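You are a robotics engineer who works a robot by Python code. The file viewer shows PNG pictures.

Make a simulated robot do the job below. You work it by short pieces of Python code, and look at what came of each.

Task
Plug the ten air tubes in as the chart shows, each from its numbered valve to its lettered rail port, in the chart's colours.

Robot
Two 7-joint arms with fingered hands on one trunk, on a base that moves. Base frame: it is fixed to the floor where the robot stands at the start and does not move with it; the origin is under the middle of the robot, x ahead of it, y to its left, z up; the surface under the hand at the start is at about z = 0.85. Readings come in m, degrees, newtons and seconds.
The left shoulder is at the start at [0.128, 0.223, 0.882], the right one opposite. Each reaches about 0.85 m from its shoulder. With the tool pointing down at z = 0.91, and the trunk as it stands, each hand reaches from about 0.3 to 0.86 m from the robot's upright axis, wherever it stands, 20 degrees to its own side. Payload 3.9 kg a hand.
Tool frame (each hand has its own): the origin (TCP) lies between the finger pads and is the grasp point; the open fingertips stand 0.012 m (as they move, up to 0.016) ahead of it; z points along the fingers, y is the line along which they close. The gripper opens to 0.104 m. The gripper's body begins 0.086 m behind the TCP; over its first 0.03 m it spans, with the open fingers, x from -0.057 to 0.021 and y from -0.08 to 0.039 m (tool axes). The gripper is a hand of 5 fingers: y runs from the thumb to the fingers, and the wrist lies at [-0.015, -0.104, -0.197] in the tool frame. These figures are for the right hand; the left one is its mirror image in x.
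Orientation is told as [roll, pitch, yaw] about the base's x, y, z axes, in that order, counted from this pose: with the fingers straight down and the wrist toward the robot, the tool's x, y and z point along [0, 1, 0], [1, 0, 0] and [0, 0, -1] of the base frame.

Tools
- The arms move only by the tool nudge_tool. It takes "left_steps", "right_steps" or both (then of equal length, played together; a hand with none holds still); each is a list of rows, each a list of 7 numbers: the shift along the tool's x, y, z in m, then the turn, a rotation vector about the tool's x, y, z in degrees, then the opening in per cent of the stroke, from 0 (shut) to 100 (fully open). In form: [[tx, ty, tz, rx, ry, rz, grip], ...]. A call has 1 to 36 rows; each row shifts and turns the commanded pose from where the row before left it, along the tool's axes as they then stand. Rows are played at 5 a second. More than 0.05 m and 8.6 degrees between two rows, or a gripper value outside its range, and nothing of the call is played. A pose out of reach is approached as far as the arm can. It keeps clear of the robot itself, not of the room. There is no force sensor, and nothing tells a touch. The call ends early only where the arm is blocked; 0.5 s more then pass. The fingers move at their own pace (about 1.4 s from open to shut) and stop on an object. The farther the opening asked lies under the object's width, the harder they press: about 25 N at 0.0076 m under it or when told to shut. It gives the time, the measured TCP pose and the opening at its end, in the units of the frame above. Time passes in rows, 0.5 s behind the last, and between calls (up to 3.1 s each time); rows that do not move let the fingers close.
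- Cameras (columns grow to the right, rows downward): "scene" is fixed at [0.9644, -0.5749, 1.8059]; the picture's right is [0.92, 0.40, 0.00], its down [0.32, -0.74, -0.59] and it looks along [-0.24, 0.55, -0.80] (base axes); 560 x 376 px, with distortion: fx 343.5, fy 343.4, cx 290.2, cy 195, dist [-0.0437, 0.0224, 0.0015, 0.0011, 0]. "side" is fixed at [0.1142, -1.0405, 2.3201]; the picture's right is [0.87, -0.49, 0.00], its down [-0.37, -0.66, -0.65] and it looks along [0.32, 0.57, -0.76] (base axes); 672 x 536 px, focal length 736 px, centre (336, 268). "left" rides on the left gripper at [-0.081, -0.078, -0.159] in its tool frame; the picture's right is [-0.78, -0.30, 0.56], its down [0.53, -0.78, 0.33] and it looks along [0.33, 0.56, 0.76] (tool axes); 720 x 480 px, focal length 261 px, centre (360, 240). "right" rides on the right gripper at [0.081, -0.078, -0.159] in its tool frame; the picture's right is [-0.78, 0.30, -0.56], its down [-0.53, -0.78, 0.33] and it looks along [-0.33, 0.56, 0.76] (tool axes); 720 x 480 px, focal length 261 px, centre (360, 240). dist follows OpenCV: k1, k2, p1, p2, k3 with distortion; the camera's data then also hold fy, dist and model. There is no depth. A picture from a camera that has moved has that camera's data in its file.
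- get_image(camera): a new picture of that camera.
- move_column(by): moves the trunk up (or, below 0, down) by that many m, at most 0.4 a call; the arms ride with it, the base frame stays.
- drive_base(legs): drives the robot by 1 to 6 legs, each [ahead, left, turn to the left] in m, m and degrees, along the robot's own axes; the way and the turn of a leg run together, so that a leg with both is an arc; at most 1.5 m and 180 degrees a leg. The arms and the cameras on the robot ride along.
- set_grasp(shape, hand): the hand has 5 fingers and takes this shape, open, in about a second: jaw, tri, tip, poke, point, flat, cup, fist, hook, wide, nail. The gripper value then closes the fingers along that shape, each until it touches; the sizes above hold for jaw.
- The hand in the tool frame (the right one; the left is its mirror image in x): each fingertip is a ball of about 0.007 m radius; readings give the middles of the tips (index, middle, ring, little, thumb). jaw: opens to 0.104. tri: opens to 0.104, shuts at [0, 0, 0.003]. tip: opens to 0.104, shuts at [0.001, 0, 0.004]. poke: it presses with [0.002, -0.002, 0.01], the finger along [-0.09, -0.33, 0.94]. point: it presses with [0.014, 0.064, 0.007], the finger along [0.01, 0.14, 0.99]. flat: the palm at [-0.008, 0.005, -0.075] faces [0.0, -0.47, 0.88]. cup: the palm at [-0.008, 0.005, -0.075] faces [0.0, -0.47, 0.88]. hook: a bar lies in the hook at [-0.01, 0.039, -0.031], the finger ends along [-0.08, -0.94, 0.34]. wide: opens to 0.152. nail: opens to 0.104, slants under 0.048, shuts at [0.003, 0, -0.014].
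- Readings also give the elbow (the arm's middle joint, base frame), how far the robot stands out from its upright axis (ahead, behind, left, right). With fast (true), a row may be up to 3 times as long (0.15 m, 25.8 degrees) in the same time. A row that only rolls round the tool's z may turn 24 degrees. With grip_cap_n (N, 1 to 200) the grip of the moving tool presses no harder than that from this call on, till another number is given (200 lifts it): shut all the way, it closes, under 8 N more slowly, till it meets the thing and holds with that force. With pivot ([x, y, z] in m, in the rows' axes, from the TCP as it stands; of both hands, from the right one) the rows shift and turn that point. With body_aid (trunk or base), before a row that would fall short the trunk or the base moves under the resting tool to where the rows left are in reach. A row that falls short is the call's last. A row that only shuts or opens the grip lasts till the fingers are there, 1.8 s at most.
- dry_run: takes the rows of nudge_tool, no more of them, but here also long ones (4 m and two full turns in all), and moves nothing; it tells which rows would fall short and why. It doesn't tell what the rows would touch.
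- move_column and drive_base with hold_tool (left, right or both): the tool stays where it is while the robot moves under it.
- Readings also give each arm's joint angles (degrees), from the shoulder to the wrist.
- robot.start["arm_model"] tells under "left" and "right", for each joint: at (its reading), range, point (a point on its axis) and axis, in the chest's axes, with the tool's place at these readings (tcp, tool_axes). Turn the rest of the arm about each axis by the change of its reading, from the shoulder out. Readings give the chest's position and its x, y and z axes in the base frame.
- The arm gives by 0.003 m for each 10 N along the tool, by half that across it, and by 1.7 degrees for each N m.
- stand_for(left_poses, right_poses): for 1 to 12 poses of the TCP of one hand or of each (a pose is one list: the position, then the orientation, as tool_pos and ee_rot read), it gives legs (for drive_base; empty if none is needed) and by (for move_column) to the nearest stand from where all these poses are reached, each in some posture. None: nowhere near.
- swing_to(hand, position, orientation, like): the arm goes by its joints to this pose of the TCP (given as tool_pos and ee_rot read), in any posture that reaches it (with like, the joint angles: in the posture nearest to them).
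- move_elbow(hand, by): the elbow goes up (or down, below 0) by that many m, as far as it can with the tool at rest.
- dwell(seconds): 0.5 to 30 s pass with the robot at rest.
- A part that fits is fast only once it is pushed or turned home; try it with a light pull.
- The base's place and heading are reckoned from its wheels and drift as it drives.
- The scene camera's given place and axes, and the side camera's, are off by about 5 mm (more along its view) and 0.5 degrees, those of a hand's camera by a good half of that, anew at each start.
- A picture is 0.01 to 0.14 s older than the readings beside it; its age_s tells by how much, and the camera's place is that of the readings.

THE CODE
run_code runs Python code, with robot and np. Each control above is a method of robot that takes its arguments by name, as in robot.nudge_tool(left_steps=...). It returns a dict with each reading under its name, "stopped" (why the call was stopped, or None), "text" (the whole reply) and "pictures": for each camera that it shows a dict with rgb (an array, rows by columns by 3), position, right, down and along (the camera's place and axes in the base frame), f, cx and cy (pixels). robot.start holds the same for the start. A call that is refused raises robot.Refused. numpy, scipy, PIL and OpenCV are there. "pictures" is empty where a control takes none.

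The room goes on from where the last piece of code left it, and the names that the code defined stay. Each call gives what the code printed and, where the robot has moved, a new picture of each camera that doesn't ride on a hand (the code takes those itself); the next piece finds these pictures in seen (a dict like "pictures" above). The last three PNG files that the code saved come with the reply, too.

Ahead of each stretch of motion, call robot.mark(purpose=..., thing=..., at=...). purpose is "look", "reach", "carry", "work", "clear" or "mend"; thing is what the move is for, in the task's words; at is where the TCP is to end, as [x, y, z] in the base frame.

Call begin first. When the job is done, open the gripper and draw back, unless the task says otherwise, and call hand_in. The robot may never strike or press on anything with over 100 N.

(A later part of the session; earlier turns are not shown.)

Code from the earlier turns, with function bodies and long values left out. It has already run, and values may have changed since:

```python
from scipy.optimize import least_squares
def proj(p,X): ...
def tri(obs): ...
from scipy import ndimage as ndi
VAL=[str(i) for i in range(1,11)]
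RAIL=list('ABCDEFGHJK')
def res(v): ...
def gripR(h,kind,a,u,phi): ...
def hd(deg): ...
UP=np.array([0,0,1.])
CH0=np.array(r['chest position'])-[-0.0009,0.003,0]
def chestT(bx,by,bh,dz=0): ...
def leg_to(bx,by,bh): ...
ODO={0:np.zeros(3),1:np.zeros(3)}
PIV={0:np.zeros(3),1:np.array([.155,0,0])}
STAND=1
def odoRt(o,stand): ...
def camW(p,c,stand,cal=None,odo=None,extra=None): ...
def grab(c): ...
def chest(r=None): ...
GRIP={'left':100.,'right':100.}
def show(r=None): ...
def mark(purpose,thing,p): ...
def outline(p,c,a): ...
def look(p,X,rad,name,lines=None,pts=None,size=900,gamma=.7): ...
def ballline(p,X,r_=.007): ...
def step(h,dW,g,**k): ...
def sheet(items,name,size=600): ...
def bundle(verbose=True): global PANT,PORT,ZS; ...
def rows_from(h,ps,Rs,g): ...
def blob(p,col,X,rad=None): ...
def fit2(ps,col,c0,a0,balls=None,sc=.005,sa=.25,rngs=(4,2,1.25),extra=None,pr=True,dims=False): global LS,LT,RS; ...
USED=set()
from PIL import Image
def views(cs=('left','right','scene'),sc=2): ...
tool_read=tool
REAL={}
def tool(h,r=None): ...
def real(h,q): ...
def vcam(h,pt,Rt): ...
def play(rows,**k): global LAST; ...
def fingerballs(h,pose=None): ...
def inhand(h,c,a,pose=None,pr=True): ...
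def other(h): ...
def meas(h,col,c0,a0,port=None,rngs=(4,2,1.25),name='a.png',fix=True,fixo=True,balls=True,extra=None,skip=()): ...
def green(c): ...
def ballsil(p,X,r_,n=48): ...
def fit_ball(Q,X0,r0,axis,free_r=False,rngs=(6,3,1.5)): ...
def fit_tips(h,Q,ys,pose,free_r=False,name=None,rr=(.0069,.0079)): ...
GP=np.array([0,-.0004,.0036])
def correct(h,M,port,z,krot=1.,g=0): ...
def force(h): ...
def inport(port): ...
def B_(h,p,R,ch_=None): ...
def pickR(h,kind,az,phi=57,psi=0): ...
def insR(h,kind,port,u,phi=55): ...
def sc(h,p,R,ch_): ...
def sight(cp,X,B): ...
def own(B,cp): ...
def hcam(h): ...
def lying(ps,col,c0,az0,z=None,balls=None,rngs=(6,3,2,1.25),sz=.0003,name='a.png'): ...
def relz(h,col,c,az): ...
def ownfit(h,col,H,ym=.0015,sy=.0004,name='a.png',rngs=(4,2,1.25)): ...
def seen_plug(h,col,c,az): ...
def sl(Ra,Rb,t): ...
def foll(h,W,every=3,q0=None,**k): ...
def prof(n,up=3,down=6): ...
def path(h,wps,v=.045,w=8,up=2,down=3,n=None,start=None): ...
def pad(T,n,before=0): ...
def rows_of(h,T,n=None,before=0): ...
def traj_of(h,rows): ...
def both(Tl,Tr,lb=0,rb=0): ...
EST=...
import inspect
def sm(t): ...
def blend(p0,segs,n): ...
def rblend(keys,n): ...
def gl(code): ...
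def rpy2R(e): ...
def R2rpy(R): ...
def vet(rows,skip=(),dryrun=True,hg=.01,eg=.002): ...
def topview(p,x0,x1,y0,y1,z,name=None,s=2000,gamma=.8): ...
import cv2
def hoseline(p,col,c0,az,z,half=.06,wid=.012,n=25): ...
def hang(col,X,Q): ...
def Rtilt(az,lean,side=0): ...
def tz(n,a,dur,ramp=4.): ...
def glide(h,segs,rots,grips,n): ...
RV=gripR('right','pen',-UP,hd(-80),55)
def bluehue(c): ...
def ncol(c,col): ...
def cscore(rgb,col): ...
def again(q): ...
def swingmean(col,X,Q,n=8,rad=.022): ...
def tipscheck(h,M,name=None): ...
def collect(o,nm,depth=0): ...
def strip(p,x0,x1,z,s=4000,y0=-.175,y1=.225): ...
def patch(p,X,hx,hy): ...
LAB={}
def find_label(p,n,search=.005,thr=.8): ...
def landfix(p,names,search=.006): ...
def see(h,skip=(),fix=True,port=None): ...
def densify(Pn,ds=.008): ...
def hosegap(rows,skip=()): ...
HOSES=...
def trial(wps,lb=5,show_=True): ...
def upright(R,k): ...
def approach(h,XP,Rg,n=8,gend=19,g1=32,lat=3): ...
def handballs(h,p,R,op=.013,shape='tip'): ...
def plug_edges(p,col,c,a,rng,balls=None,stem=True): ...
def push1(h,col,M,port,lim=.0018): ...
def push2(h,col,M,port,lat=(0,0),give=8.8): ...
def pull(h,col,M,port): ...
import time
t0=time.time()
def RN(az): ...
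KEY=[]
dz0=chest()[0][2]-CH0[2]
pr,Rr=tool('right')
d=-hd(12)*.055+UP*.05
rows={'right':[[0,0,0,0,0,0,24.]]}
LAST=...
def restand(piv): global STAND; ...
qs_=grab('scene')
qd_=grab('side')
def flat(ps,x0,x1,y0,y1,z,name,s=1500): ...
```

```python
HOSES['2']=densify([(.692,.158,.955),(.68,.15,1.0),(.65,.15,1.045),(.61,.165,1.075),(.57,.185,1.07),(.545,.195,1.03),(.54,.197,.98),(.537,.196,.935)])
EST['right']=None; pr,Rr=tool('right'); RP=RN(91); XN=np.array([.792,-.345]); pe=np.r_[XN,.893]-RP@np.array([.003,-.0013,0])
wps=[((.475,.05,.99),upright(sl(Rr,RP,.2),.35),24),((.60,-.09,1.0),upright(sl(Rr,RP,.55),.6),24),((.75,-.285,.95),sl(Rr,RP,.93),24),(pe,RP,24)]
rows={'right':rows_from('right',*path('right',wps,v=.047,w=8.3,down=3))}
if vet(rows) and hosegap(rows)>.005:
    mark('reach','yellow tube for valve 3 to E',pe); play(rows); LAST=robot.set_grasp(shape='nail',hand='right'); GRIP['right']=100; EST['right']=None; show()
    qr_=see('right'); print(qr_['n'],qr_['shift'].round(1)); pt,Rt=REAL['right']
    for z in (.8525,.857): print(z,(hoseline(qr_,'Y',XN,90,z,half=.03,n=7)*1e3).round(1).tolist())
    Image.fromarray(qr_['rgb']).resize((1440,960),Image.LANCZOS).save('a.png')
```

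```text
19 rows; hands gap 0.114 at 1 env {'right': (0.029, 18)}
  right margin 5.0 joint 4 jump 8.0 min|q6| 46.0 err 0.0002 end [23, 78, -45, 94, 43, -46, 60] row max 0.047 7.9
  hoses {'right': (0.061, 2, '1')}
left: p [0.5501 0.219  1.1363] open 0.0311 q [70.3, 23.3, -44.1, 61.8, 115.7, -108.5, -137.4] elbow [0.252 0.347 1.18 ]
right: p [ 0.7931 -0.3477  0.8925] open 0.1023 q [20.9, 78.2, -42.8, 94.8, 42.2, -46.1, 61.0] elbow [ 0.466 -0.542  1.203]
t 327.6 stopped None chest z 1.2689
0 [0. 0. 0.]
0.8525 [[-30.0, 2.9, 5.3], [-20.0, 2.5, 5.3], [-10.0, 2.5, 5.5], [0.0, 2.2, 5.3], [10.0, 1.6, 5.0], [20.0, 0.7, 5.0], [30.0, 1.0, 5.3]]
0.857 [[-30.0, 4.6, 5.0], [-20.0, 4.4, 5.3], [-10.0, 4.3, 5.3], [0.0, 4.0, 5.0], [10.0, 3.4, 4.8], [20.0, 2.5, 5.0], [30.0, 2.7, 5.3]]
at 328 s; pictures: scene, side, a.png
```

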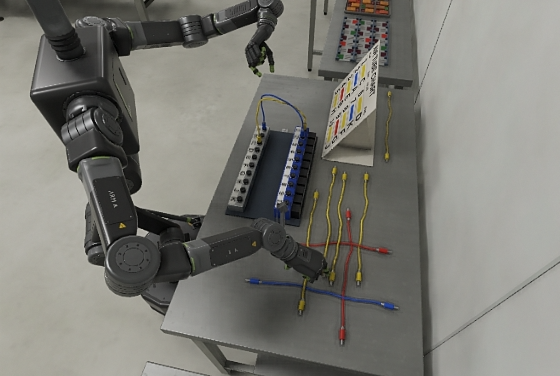

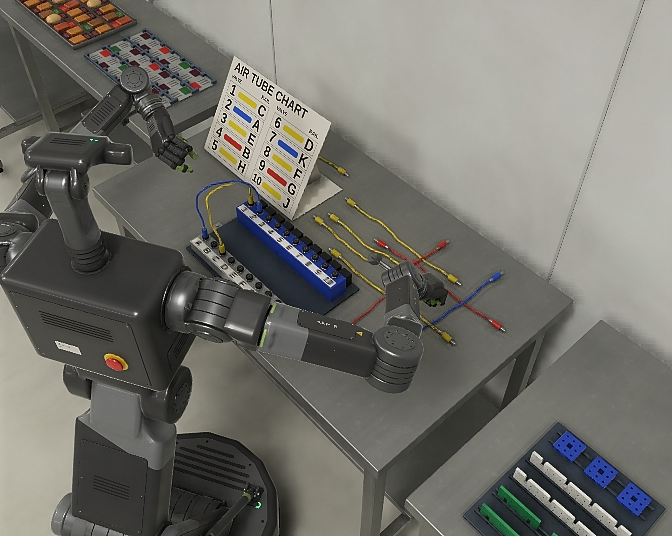

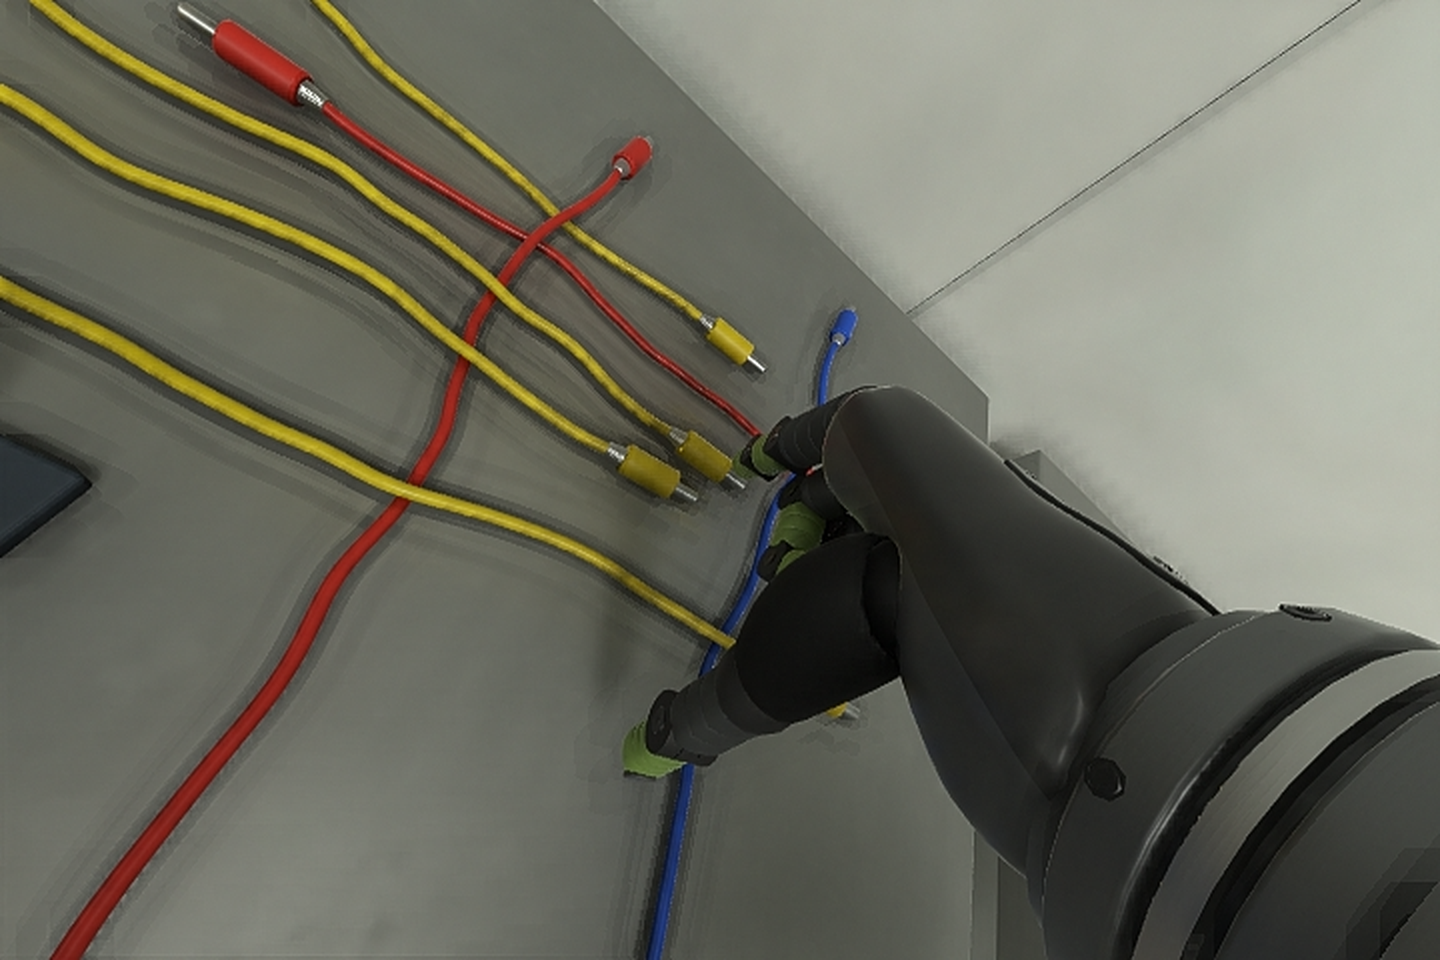

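```python
def nailpick(col,d,zt=.8455,pre=4,thing=''):
    pt,Rt=tool('right'); dz=zt-pt[2]; n=pre+4
    fr=np.r_[np.linspace(0,max(0,(pt[2]-.878)/-dz),pre+1)[1:]]; f0=fr[-1] if pre else 0; fr=np.r_[fr,f0+(1-f0)*np.array([.38,.72,.92,1])]
    ps=pt+np.outer(np.minimum(1,(np.arange(n)+1)/max(2,pre)),np.r_[d,0])+np.outer(fr,[0,0,dz])
    r=rows_from('right',ps,[Rt]*n,17.); g=[0,0,0,0,0,0]
    up_=step('right',(0,0,.008),0)
    mark('reach',thing,ps[-1]); play({'right':r+[g+[17.],g+[0.]]+[up_]*4},grip_cap_n=5); show(); f=np.array(LAST['right_fingertips'])[[0,4]]; print(f)
    q=grab('right'); pt,Rt=tool_read('right'); look(q,pt+Rt@[0,0,-.012],70,'a.png',size=800,gamma=.7); return q
qr_=nailpick('Y',np.array([-.0028,0]),thing='yellow tube for valve 3 to E')
```

```text
left: p [0.5501 0.2191 1.1362] open 0.0311 q [70.6, 23.2, -44.1, 61.8, 115.8, -108.7, -137.1] elbow [0.248 0.347 1.18 ]
right: p [ 0.79   -0.3477  0.8783] open 0.0 q [22.4, 77.9, -46.3, 94.2, 40.6, -44.6, 63.0] elbow [ 0.47  -0.538  1.194]
t 331.9 stopped None chest z 1.2653
[[ 0.0033  0.0051 -0.0133]
 [ 0.002  -0.0101 -0.0134]]
at 332 s; pictures: scene, side, a.png
```

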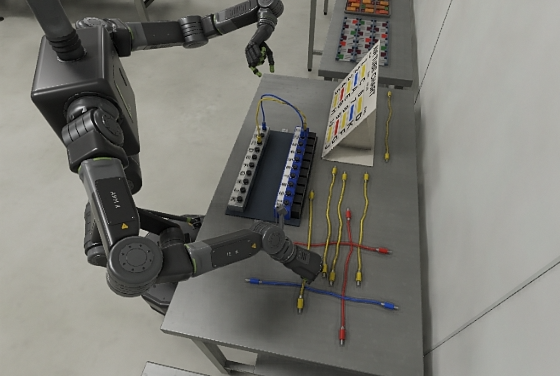

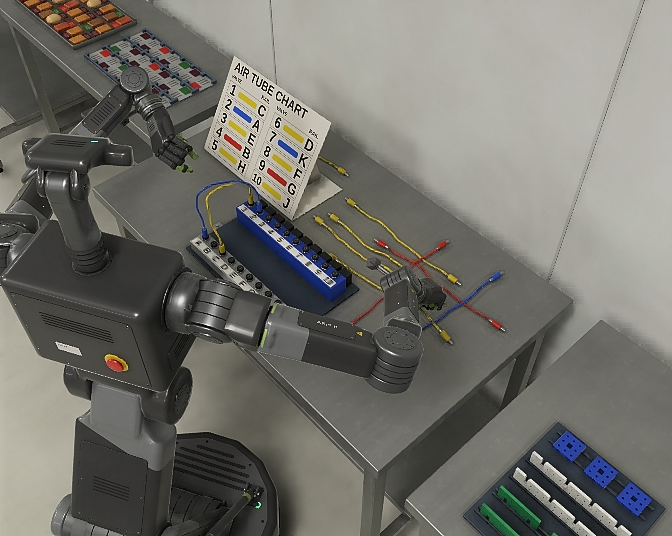

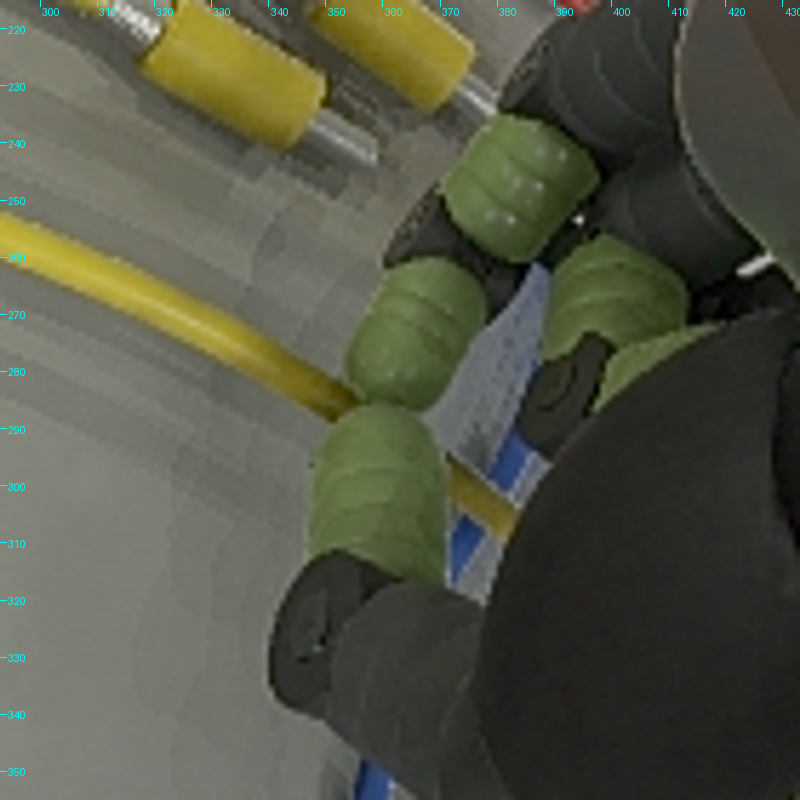

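```python
EST['right']=None; EST['left']=None; pr,Rr=tool('right'); pl,Rl=tool('left')
RHOLD=Rtilt(140,15); G_=PORT['E']+UP*.075; pe=G_-hd(140)*.075+UP*.25; n=24
d1=np.array([.80,-.135])-pr[:2]; d2=pe[:2]-pr[:2]-d1
RG=gripR('left','rev',-UP,hd(177),58); plN=G_-RG[:,2]*.07
T_=path('left',[((.49,.17,1.11),sl(Rl,RG,.5),40),(plN,RG,45)],v=.025,w=6)
rows={'right':glide('right',[((0,0,.235),0,10,3),((0,0,pe[2]-pr[2]-.235),7,10,3),((*d1,0),1,10.5,4),((*d2,0),13.4,10.6,5.3)],[(RHOLD,3,19,3)],[],n),'left':rows_of('left',T_,n,6)}
print(np.c_[traj_of('right',rows['right'])[0],np.linalg.norm(np.array(traj_of('right',rows['right'])[0])-[.779,-.05,.857],axis=1)].round(3)[:14:2])
if vet(rows) and hosegap(rows)>.005:
    mark('carry','yellow tube for valve 3 to E',pe); play(rows); EST['right']=None; EST['left']=None; show()
    qr_=see('right'); ql_=see('left'); print(qr_['n'],qr_['shift'].round(1),ql_['n'],ql_['shift'].round(1))
    for q,nm in ((ql_,'a.png'),(qr_,'b.png')): Image.fromarray(q['rgb']).resize((1440,960),Image.LANCZOS).save(nm)
```

```text
[[ 0.79  -0.348  0.884  0.299]
 [ 0.791 -0.331  0.929  0.291]
 [ 0.793 -0.282  0.996  0.271]
 [ 0.796 -0.217  1.063  0.266]
 [ 0.799 -0.161  1.119  0.285]
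 [ 0.8   -0.136  1.154  0.31 ]
 [ 0.8   -0.135  1.186  0.341]]
24 rows; hands gap 0.181 at 23 env {'right': (0.019, 0), 'left': (0.093, 18)}
  right margin 17.0 joint 6 jump 7.0 min|q6| 45.0 err 0.0001 end [72, 40, -36, 114, 76, -98, 45] row max 0.047 3.2
  left margin 6.0 joint 6 jump 12.0 min|q6| 48.0 err 0.0002 end [28, 35, -50, 129, 57, -48, -78] row max 0.026 5.6
  hoses {'right': (0.206, 23, '2'), 'left': (0.041, 14, '1')}
left: p [0.476  0.0479 1.013 ] open 0.0465 q [25.9, 34.3, -49.2, 128.7, 56.2, -48.7, -80.1] elbow [0.08  0.317 1.026]
right: p [ 0.5961 -0.0058  1.2276] open 0.0 q [71.0, 40.9, -35.2, 115.1, 75.6, -97.7, 44.9] elbow [ 0.593 -0.343  1.205]
t 338.0 stopped None chest z 1.2726
26 [-0.   1.2  1. ] 13 [ 0.4 -1.7 -0. ]
at 339 s; pictures: scene, side, a.png, b.png
```

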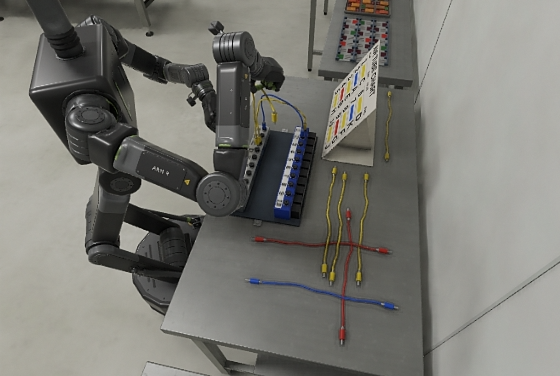

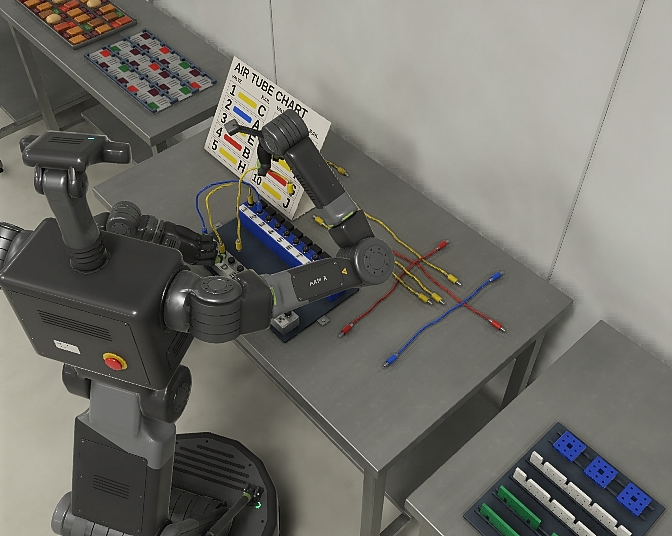

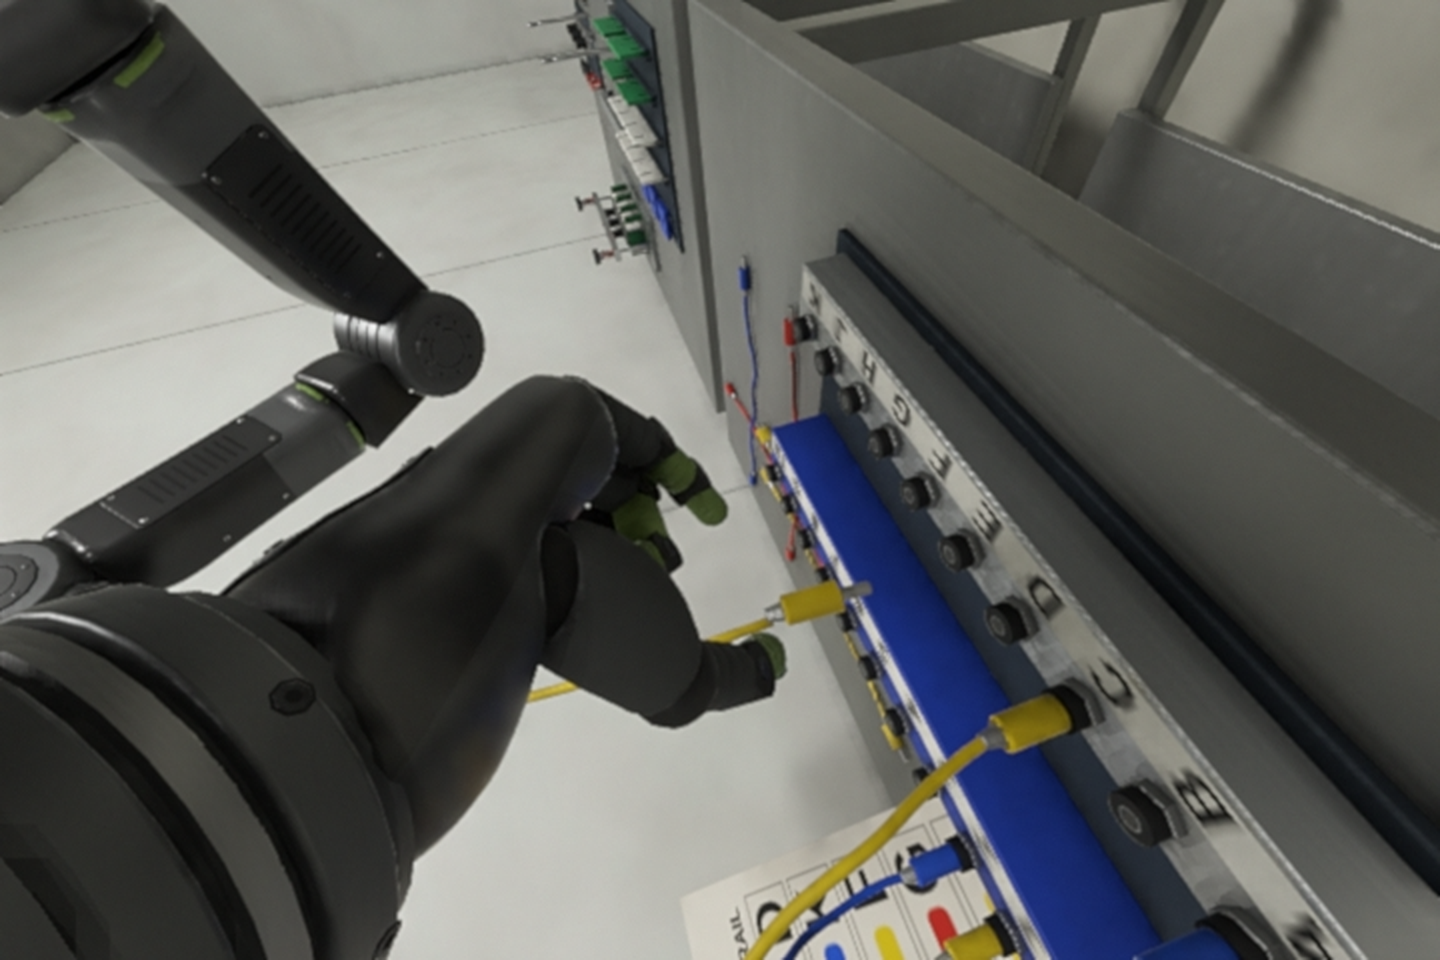

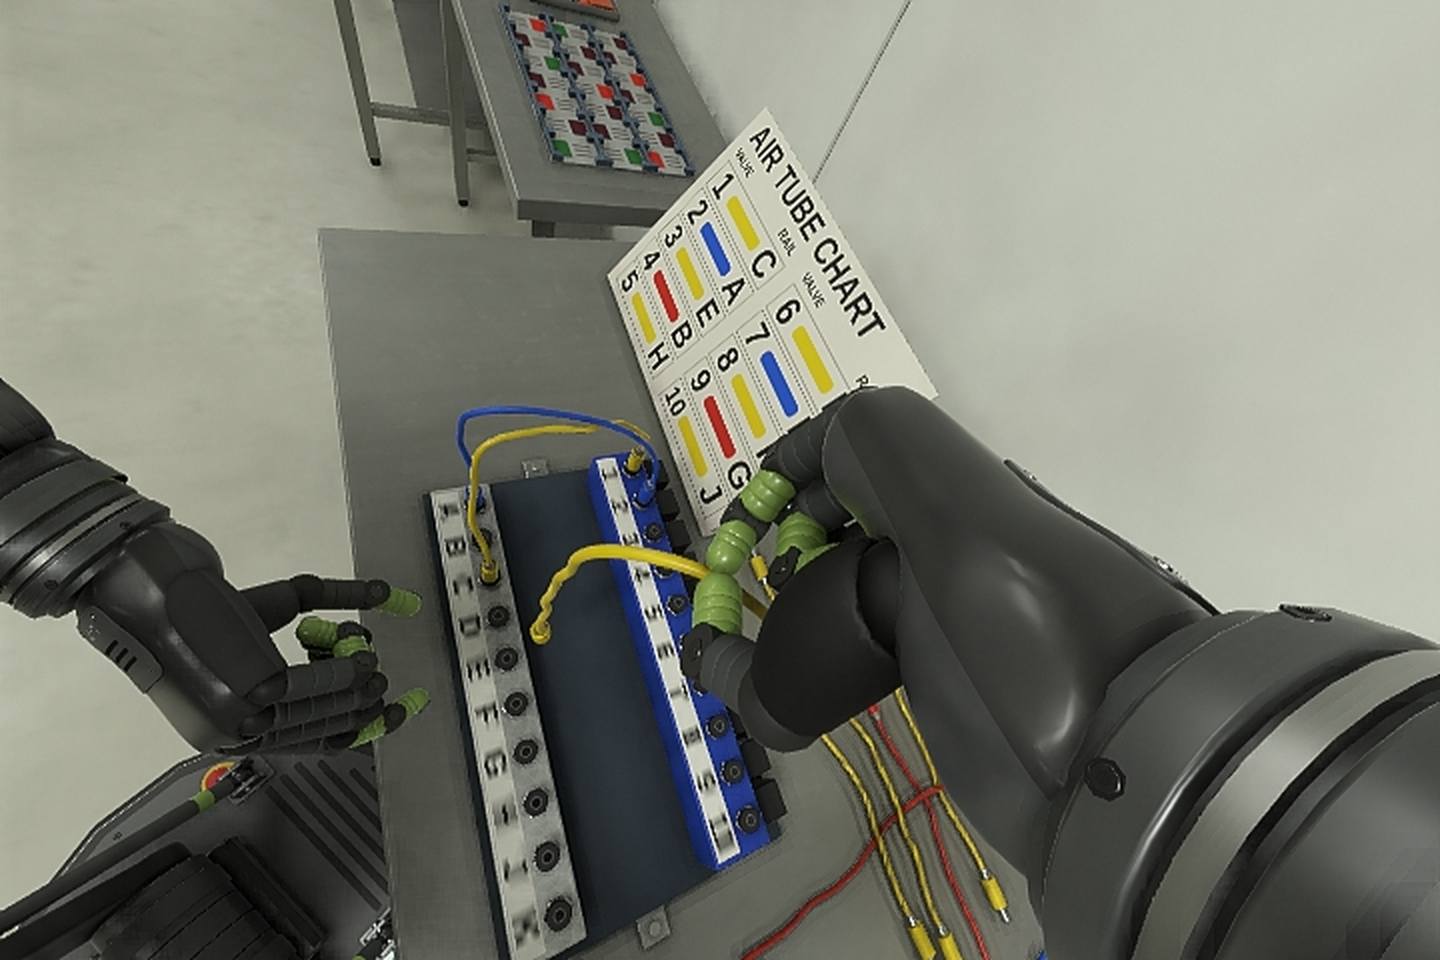

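```python
X_,e=tri([(ql_,np.array([406,301.5])),(qr_,np.array([270,316.]))]); print(X_,e)
XP,U=swingmean('Y',X_,[ql_,qr_],n=6,rad=.016)
Q_=[again(ql_),again(qr_)]; c_,a_,Es=fit2(Q_,'Y',XP,-UP,None,rngs=(6,3,1.25)); print((c_-XP)*1e3, 'from R',c_-REAL['right'][0])
sheet([(q,c_,.034*q['f']/((c_-q['position'])@q['along']),outline(q,c_,a_),E) for q,E in zip(Q_,Es)],'a.png',800)
```

```text
[0.5591 0.039  0.9702] [ 0.3123  2.6897 -0.4096  3.966 ]
rest [0.5454 0.0433 0.972 ] res [ 0.5  4.1 -0.7  6.2] swing mm [[3.4, 10.6], [9.6, 13.5]] [6, 6]
fit [0.5453 0.0385 0.9748] [ 0.072  0.128 -0.989] [[14, 29, 0], [20, 0, 7]] [[0.22, -0.17, None], [-0.12, None, 0.0]]
[-0.0757 -4.8173  2.8072] from R [-0.0503  0.0439 -0.2527]
at 345 s; pictures: a.png
```

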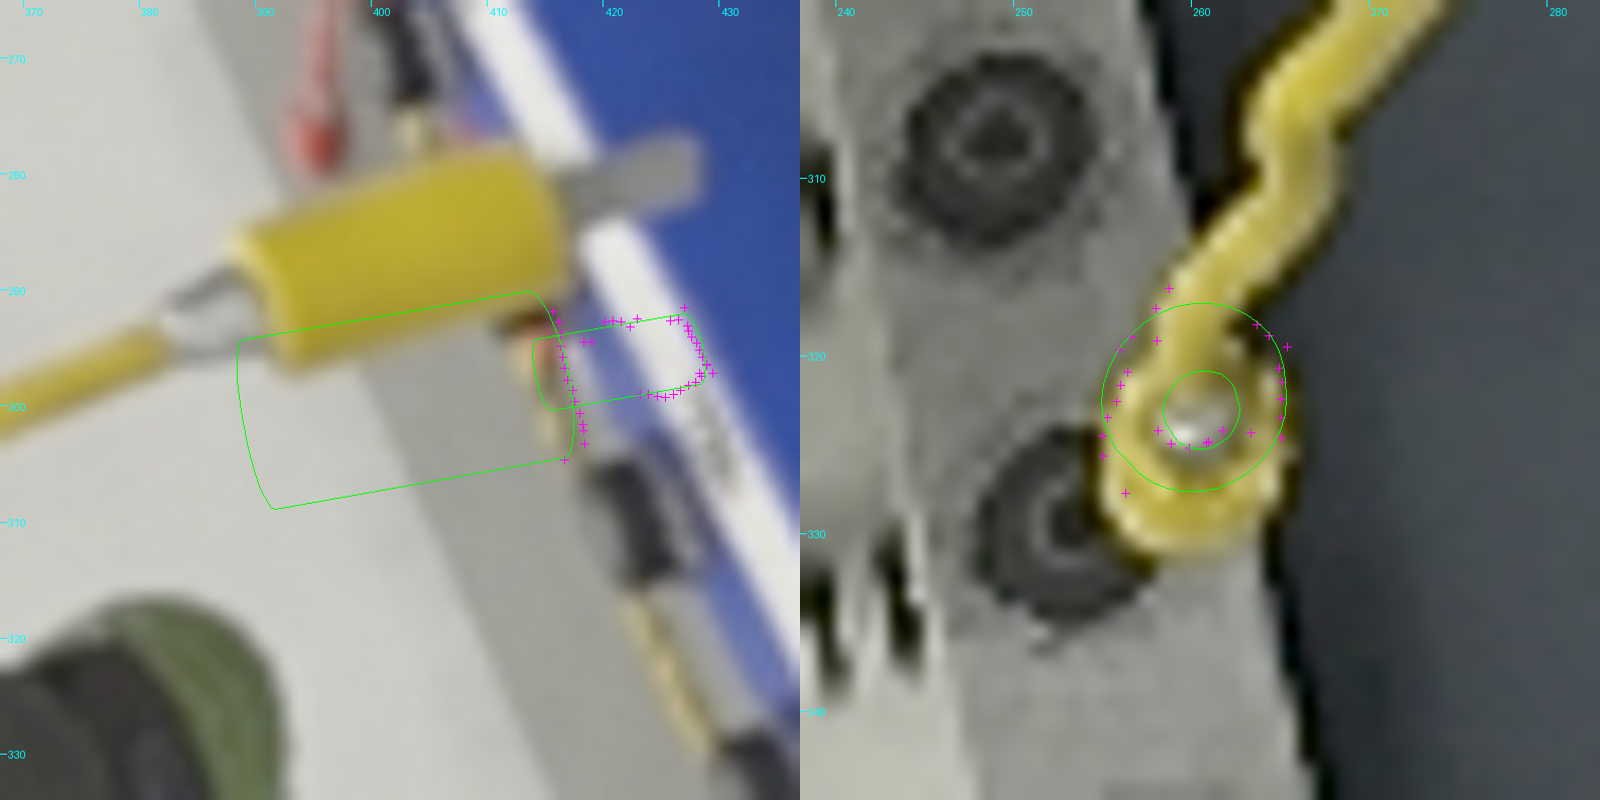

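```python
def sleeve_centroid(p,col,uv,rad):
    s=4; u,v=uv; x0=int(u-rad*2);y0=int(v-rad*2);x1=int(u+rad*2)+1;y1=int(v+rad*2)+1
    H,W=p['rgb'].shape[:2]
    if u<3 or v<3 or u>W-3 or v>H-3: return None
    x0=max(x0,0);y0=max(y0,0)
    c=cv2.resize(cscore(p['rgb'][y0:y1,x0:x1],col),None,fx=s,fy=s,interpolation=cv2.INTER_CUBIC)
    if c.max()<0.35: return None
    m=ndi.binary_fill_holes(ndi.binary_closing(c>0.45*np.percentile(c,99),iterations=4))
    dt=ndi.distance_transform_edt(m); yy,xx=np.mgrid[:m.shape[0],:m.shape[1]]
    w=np.exp(-(((xx+.5)/s+x0-u)**2+((yy+.5)/s+y0-v)**2)/(2*(rad*1.5)**2))
    i=np.unravel_index(np.argmax(dt*w),dt.shape); r=dt[i]*0.75
    core=dt>=r; lab,n=ndi.label(core); core=lab==lab[i]
    mm=ndi.distance_transform_edt(~core)<=r*1.25; mm&=m
    return np.array([(xx[mm].mean()+.5)/s+x0,(yy[mm].mean()+.5)/s+y0])
def swingmean(col,X,Q,n=6,rad=.02):
    U=[[] for q in Q]; TT=[[] for q in Q]
    for k,q in enumerate(Q):
        for i in range(n):
            r=robot.get_image(camera=q['cam']); pc=r['pictures'][q['cam']]; p=dict(q); p['rgb']=pc['rgb']; p.pop('_f',None)
            uv=blob(p,col,X,rad*q['f']/np.linalg.norm(X-q['position']))
            if uv is not None: U[k].append(uv); TT[k].append(r['t']-pc.get('age_s',0))
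    U=[np.array(u) for u in U]; best_=None
    for T in np.arange(.6,1.25,.01):
        S=[]; e=0
        for u,t in zip(U,TT):
            t=np.array(t); A=np.c_[np.ones(len(t)),np.cos(2*np.pi*t/T),np.sin(2*np.pi*t/T)]; s_=np.linalg.solve(A.T@A+np.diag([0,.02,.02]),A.T@u); S.append(s_); e+=((A@s_-u)**2).sum()
        if best_ is None or e<best_[0]: best_=(e,T,S)
    e,T,S=best_; X_,res=tri([(q,s_[0]) for q,s_ in zip(Q,S)])
    print('rest',X_.round(4),'res',res.round(1),'T',T.round(2),'rms',np.sqrt(e/sum(map(len,U))).round(2),'swing mm',[(np.linalg.norm(s_[1:])*np.linalg.norm(X_-q['position'])/q['f']*1e3).round(1).item() for q,s_ in zip(Q,S)],[len(u) for u in U]); return X_,np.abs(res).max()
XP,res=swingmean('Y',XP,[ql_,qr_])
pe,rows=approach('left',XP+UP*.001,RG,n=11,g1=38); rows={'left':glide('left',[(pe-tool('left')[0],0,6,3)],[(RG,0,5,2)],[(4,48),(6,42),(11,20)],11)}
if res<1.5 and vet(rows) and hosegap(rows)>0:
    mark('reach','yellow tube, plug for port E',pe); play(rows); show()
    qr_=see('right'); ql_=see('left'); XP,res=swingmean('Y',XP,[ql_,qr_],n=4,rad=.012)
    M=meas('left','Y',XP,-UP); TC=tipscheck('left',M,'b.png')
```

```text
Traceback (most recent call last):
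  File "code179", line 30, in <module>
    XP,res=swingmean('Y',XP,[ql_,qr_])
           ~~~~~~~~~^^^^^^^^^^^^^^^^^^
  File "code179", line 21, in swingmean
    if uv is not None: U[k].append(uv); TT[k].append(r['t']-pc.get('age_s',0))
                                                     ~^^^^^
KeyError: 't'
at 348 s; pictures: none, as the robot has not moved
```

```python
r=robot.get_image(camera='left'); print({k:(v if k not in('pictures',) else {c:[kk for kk in pp] for c,pp in v.items()}) for k,v in r.items()}); print({k:v for k,v in r['pictures']['left'].items() if k!='rgb'})
```

```text
{'stopped': None, 'text': 'taken', 'taken': '', 'pictures': {'left': ['position', 'right', 'down', 'along', 'f', 'cx', 'cy', 'age_s', 'rgb']}}
{'position': array([0.2682, 0.1973, 1.0292]), 'right': array([ 0.0073,  0.3066, -0.9518]), 'down': array([0.4252, 0.8605, 0.2804]), 'along': array([ 0.905 , -0.4068, -0.1241]), 'f': 260.9, 'cx': 360.0, 'cy': 240.0, 'age_s': 0.032}
at 352 s; pictures: none, as the robot has not moved
```

```python
def swingmean(col,X,Q,n=7,rad=.02):
    U=[]
    for q in Q:
        u=[blob(again(q),col,X,rad*q['f']/np.linalg.norm(X-q['position'])) for i in range(n)]; U.append(np.array([x for x in u if x is not None]))
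    X_,res=tri([(q,(u.max(0)+u.min(0))/3+u.mean(0)/3) for q,u in zip(Q,U)])
    print('rest',X_.round(4),'res',res.round(1),'swing mm',[(np.ptp(u,axis=0)/2*np.linalg.norm(X_-q['position'])/q['f']*1e3).round(1).tolist() for q,u in zip(Q,U)],[len(u) for u in U]); return X_,np.abs(res).max()
XP,res=swingmean('Y',XP,[ql_,qr_])
pe=XP+UP*.002-RG@GP; rows={'left':glide('left',[(pe-tool('left')[0],0,6,3)],[(RG,0,5,2)],[(4,45),(6,38),(11,20)],11)}
if res<1.8 and vet(rows) and hosegap(rows)>0:
    mark('reach','yellow tube, plug for port E',pe); play(rows); show()
    qr_=see('right'); ql_=see('left'); XP,res=swingmean('Y',XP,[ql_,qr_],n=4,rad=.012)
    M=meas('left','Y',XP,-UP); TC=tipscheck('left',M,'b.png')
```

```text
rest [0.5372 0.0369 0.971 ] res [-0. -0.  0. -0.] swing mm [[0.0, 0.0], [0.0, 0.1]] [7, 7]
11 rows; hands gap 0.178 at 5 env {'left': (0.056, 4)}
  left margin 15.0 joint 4 jump 4.0 min|q6| 44.0 err 0.0002 end [29, 26, -53, 114, 58, -44, -88] row max 0.019 0.1
  hoses {'left': (0.045, 4, '1')}
left: p [0.5332 0.0347 0.9767] open 0.0199 q [29.2, 26.5, -53.4, 114.4, 57.7, -44.2, -86.8] elbow [0.124 0.293 1.017]
right: p [ 0.596  -0.0061  1.2273] open 0.0 q [70.9, 41.0, -35.2, 115.3, 75.6, -97.7, 45.0] elbow [ 0.591 -0.346  1.205]
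t 356.0 stopped None chest z 1.2726
rest [0.5439 0.0401 0.9655] res [ 0.1  1.3 -0.3  2.4] swing mm [[0.1, 0.0], [0.1, 0.1]] [4, 4]
fit [0.5446 0.0391 0.9676] [ 0.002  0.024 -1.   ] [[39, 49, 0], [27, 0, 7]] [[-0.26, -0.07, None], [0.03, None, 0.4]]
left in hand: c [-1.1 -3.5 12.9] a [-0.848 -0.025  0.529] phi 58.1 | outward 7.3 along 5.9
cams [(11, [-0.1, -1.4, -0.3]), (21, [-0.2, -0.3, 1.2])] open 0.0199
tip [ 1.8 21.9  7.7] 6.89 [28, 2]
tip [ -0.1 -16.4   2.7] 7.91 [25, 22]
plug outward of index, thumb [2.9 8.1] along [5.8 6. ] y -7.5
at 356 s; pictures: scene, side, a.png, b.png
```

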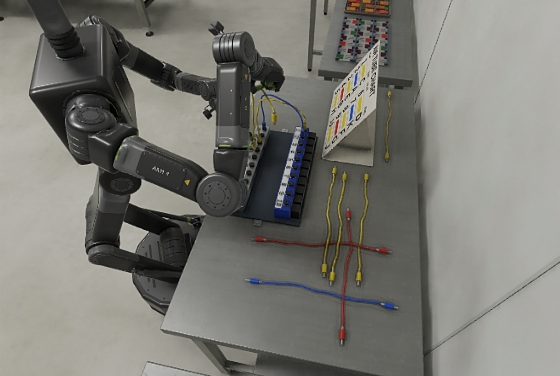

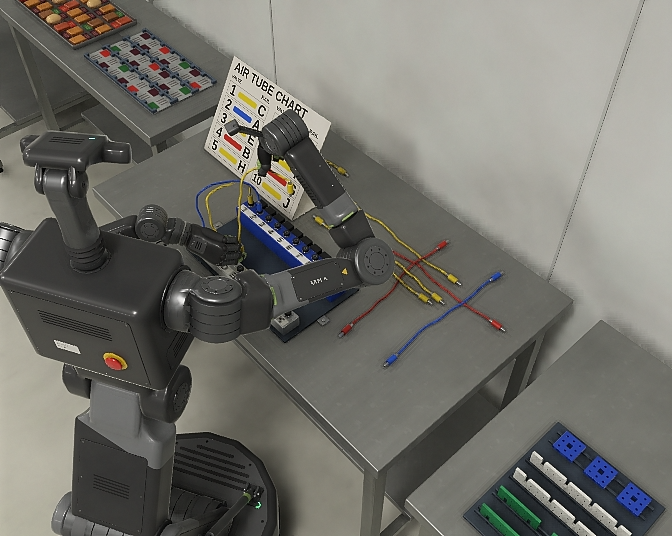

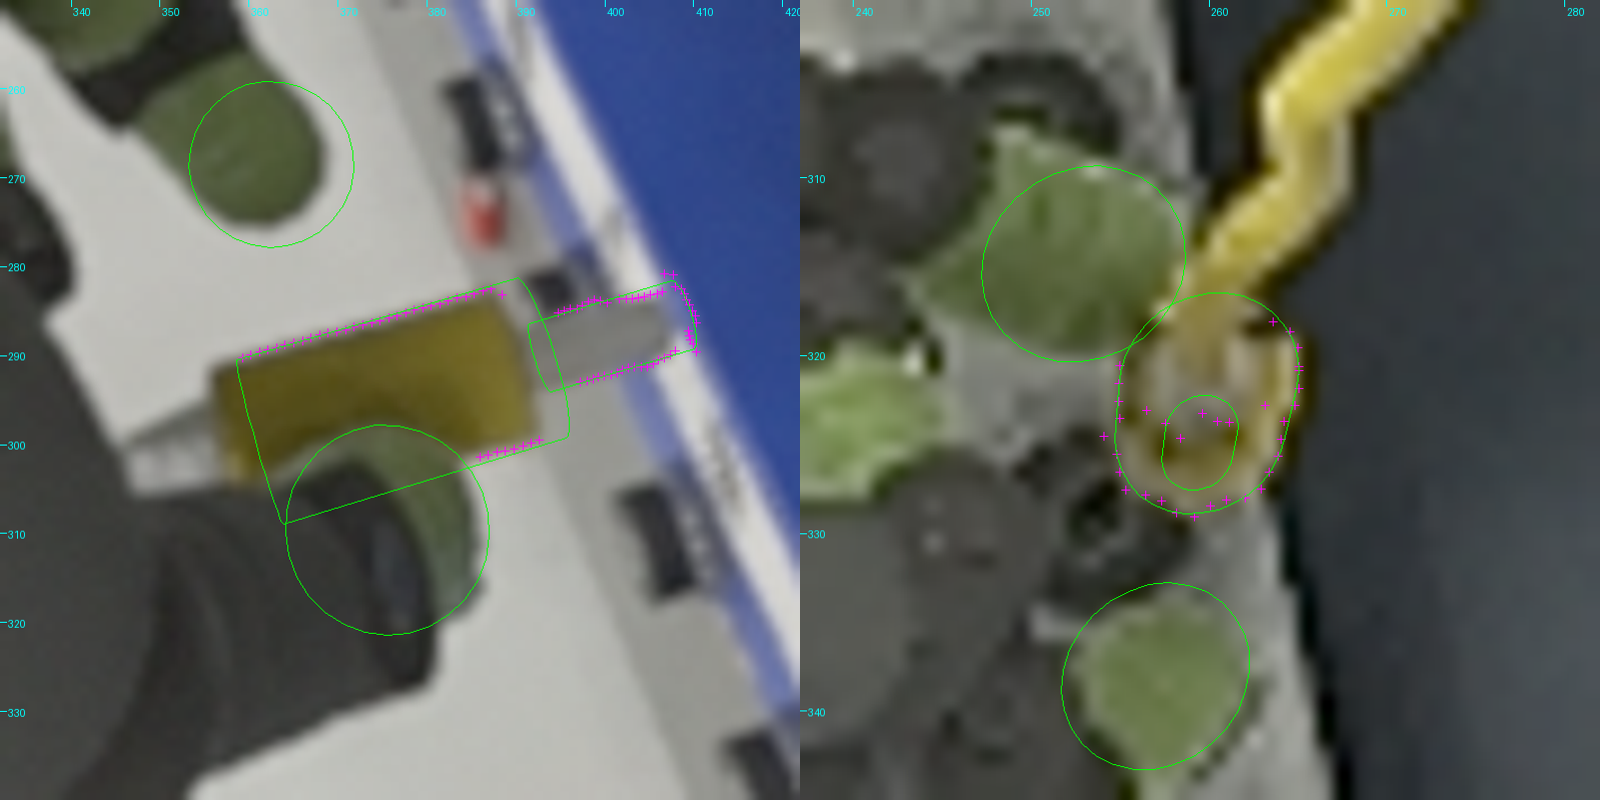

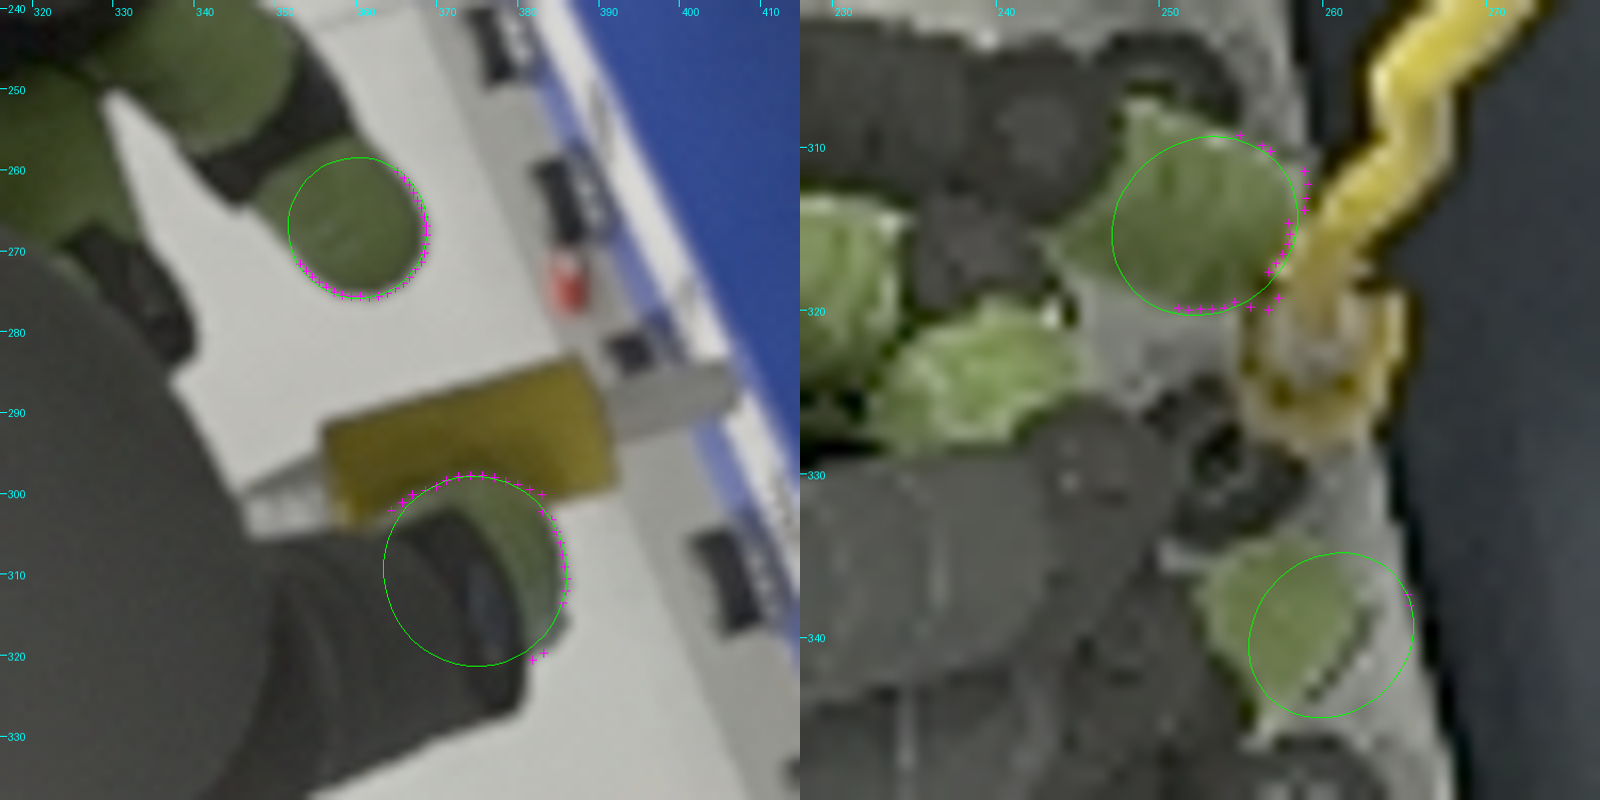

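```python
for i in range(2):
    r=robot.dwell(seconds=.5); ims=[again(ql_) for k in range(3)]
    print([blob(q,'Y',XP,18).round(1).tolist() for q in ims])
    Q_=[ims[-1],again(qr_)]; c_,a_,Es=fit2(Q_,'Y',M['c']+UP*.002,-UP,fingerballs('left'),rngs=(5,3,2,1.25))
sheet([(q,c_,.034*q['f']/((c_-q['position'])@q['along']),outline(q,c_,a_),E) for q,E in zip(Q_,Es)],'a.png',800); inhand('left',c_,a_)
```

```text
[[373.7, 293.1], [373.7, 293.1], [373.7, 293.1]]
fit [0.5417 0.0383 0.9703] [ 0.023  0.008 -1.   ] [[63, 51, 0], [25, 0, 7]] [[-0.17, 0.05, None], [0.18, None, 0.42]]
[[378.0, 293.1], [378.5, 293.0], [377.9, 293.1]]
fit [0.5433 0.0388 0.97  ] [ 0.013  0.025 -1.   ] [[64, 50, 0], [25, 0, 5]] [[-0.14, -0.04, None], [0.11, None, -0.15]]
left in hand: c [ 0.3 -3.1 10.5] a [-0.842 -0.027  0.538] phi 57.4 | outward 6.0 along 3.5
at 357 s; pictures: scene, side, a.png
```

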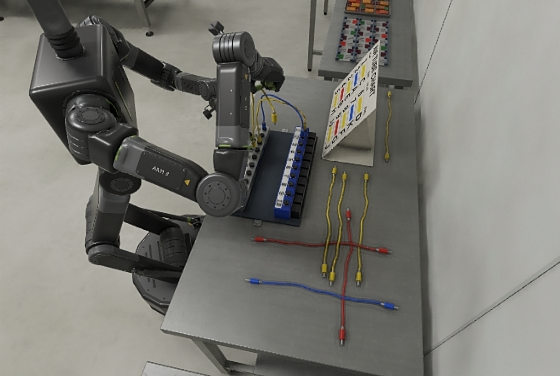

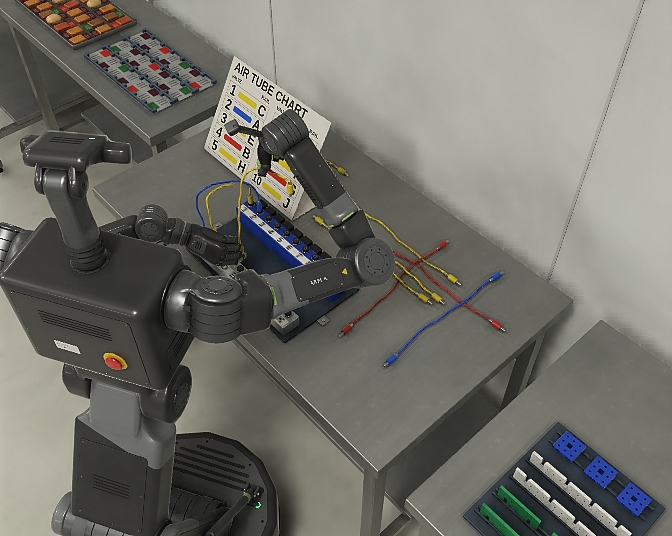

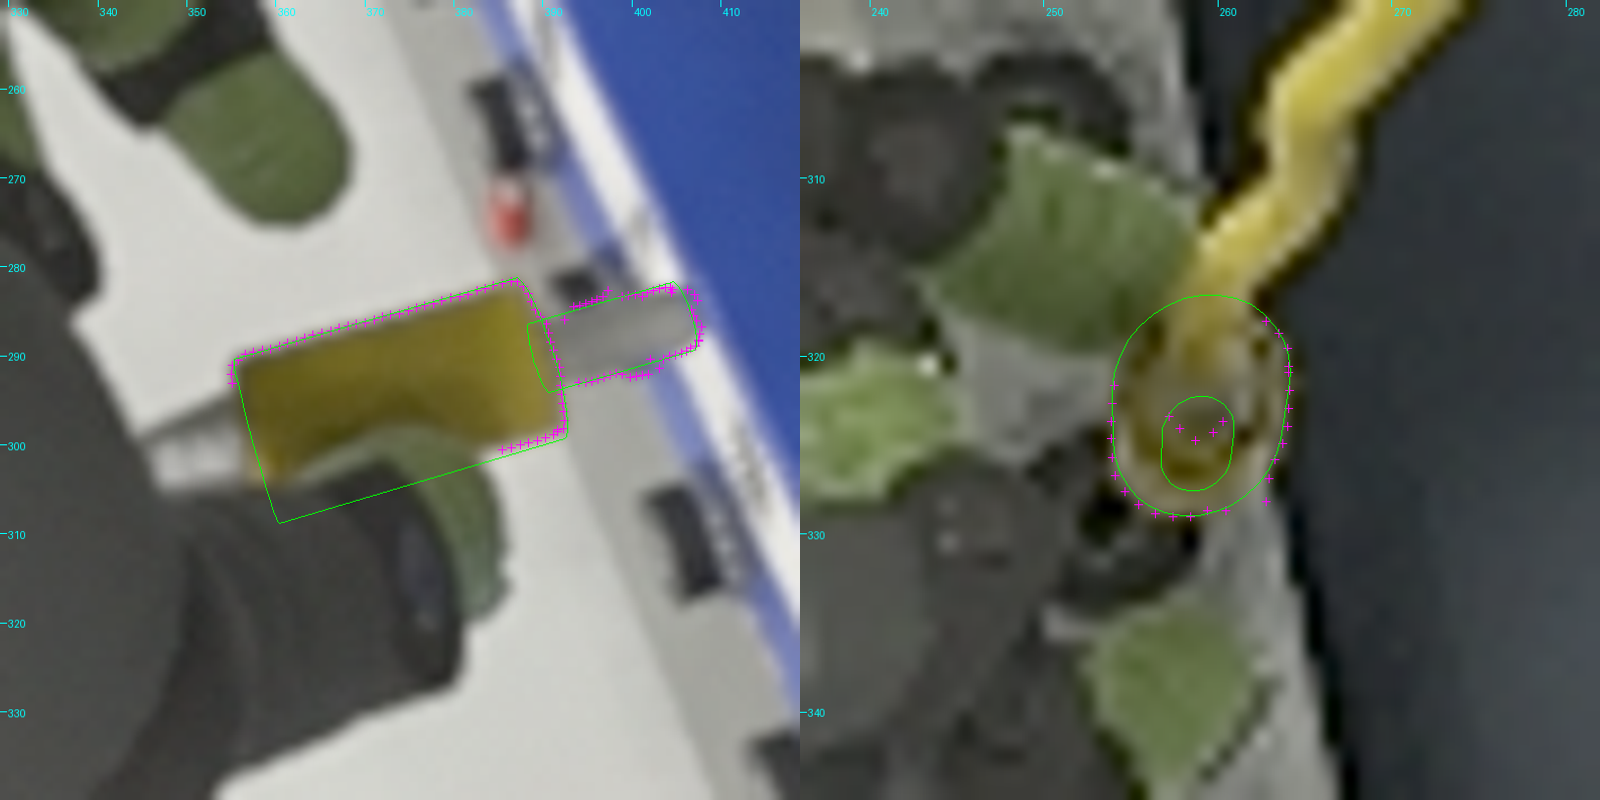

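```python
pe=np.array([.5427,.0405,.972])-RG@GP; print((pe-tool('left')[0])*1e3)
play({'left':glide('left',[(pe-tool('left')[0],0,4,2)],[],[(1,20)],4)+[[0,0,0,0,0,0,20.]]*3})
def meas2(h,col,c0,a0,name='a.png',**k):
    """measure, let half a swing pass, measure again"""
    M1=meas(h,col,c0,a0,name=None,rngs=(6,3,2,1.25),**k); robot.dwell(seconds=.5); Q=[again(q) for q in M1['Q']]
    c,a,Es=fit2(Q,col,M1['c'],M1['a'],fingerballs(h),rngs=(5,2,1.25)); print('moved',((c-M1['c'])*1e3).round(1))
    M=dict(M1,c=(c+M1['c'])/2,a=(a+M1['a'])/np.linalg.norm(a+M1['a']),Q=Q,dc=np.linalg.norm(c-M1['c'])); M['H']=inhand(h,M['c'],M['a']); T_=np.array(LAST[h+'_fingertips'])[[0,4]]@REAL[h][1].T+REAL[h][0]
    sheet([(q,c,.034*q['f']/((c-q['position'])@q['along']),outline(q,c,a)+[ballline(q,x,r_) for x,r_ in zip(T_,(.0069,.0079))],E) for q,E in zip(Q,Es)],name,800); return M
M=meas2('left','Y',np.array([.5427,.042,.970]),-UP)
```

```text
[ 5.5861  4.1232 -1.3897]
fit [0.5432 0.0388 0.9701] [ 0.016  0.039 -0.999] [[71, 48, 0], [25, 0, 5]] [[-0.08, -0.01, None], [-0.06, None, 0.44]]
left in hand: c [-0.5  0.9  4.9] a [-0.841 -0.042  0.54 ] phi 57.3 | outward 0.9 along 1.1
cams [(12, [-0.4, -0.8, -0.1]), (21, [-0.4, -0.2, 1.3])] open 0.0204
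fit [0.5433 0.0389 0.9702] [ 0.013  0.04  -0.999] [[70, 49, 0], [28, 0, 8]] [[-0.08, -0.04, None], [-0.07, None, 0.89]]
moved [0.1 0.1 0.1]
left in hand: c [-0.4  0.8  4.9] a [-0.841 -0.042  0.539] phi 57.4 | outward 0.9 along 1.0
at 359 s; pictures: scene, side, a.png
```

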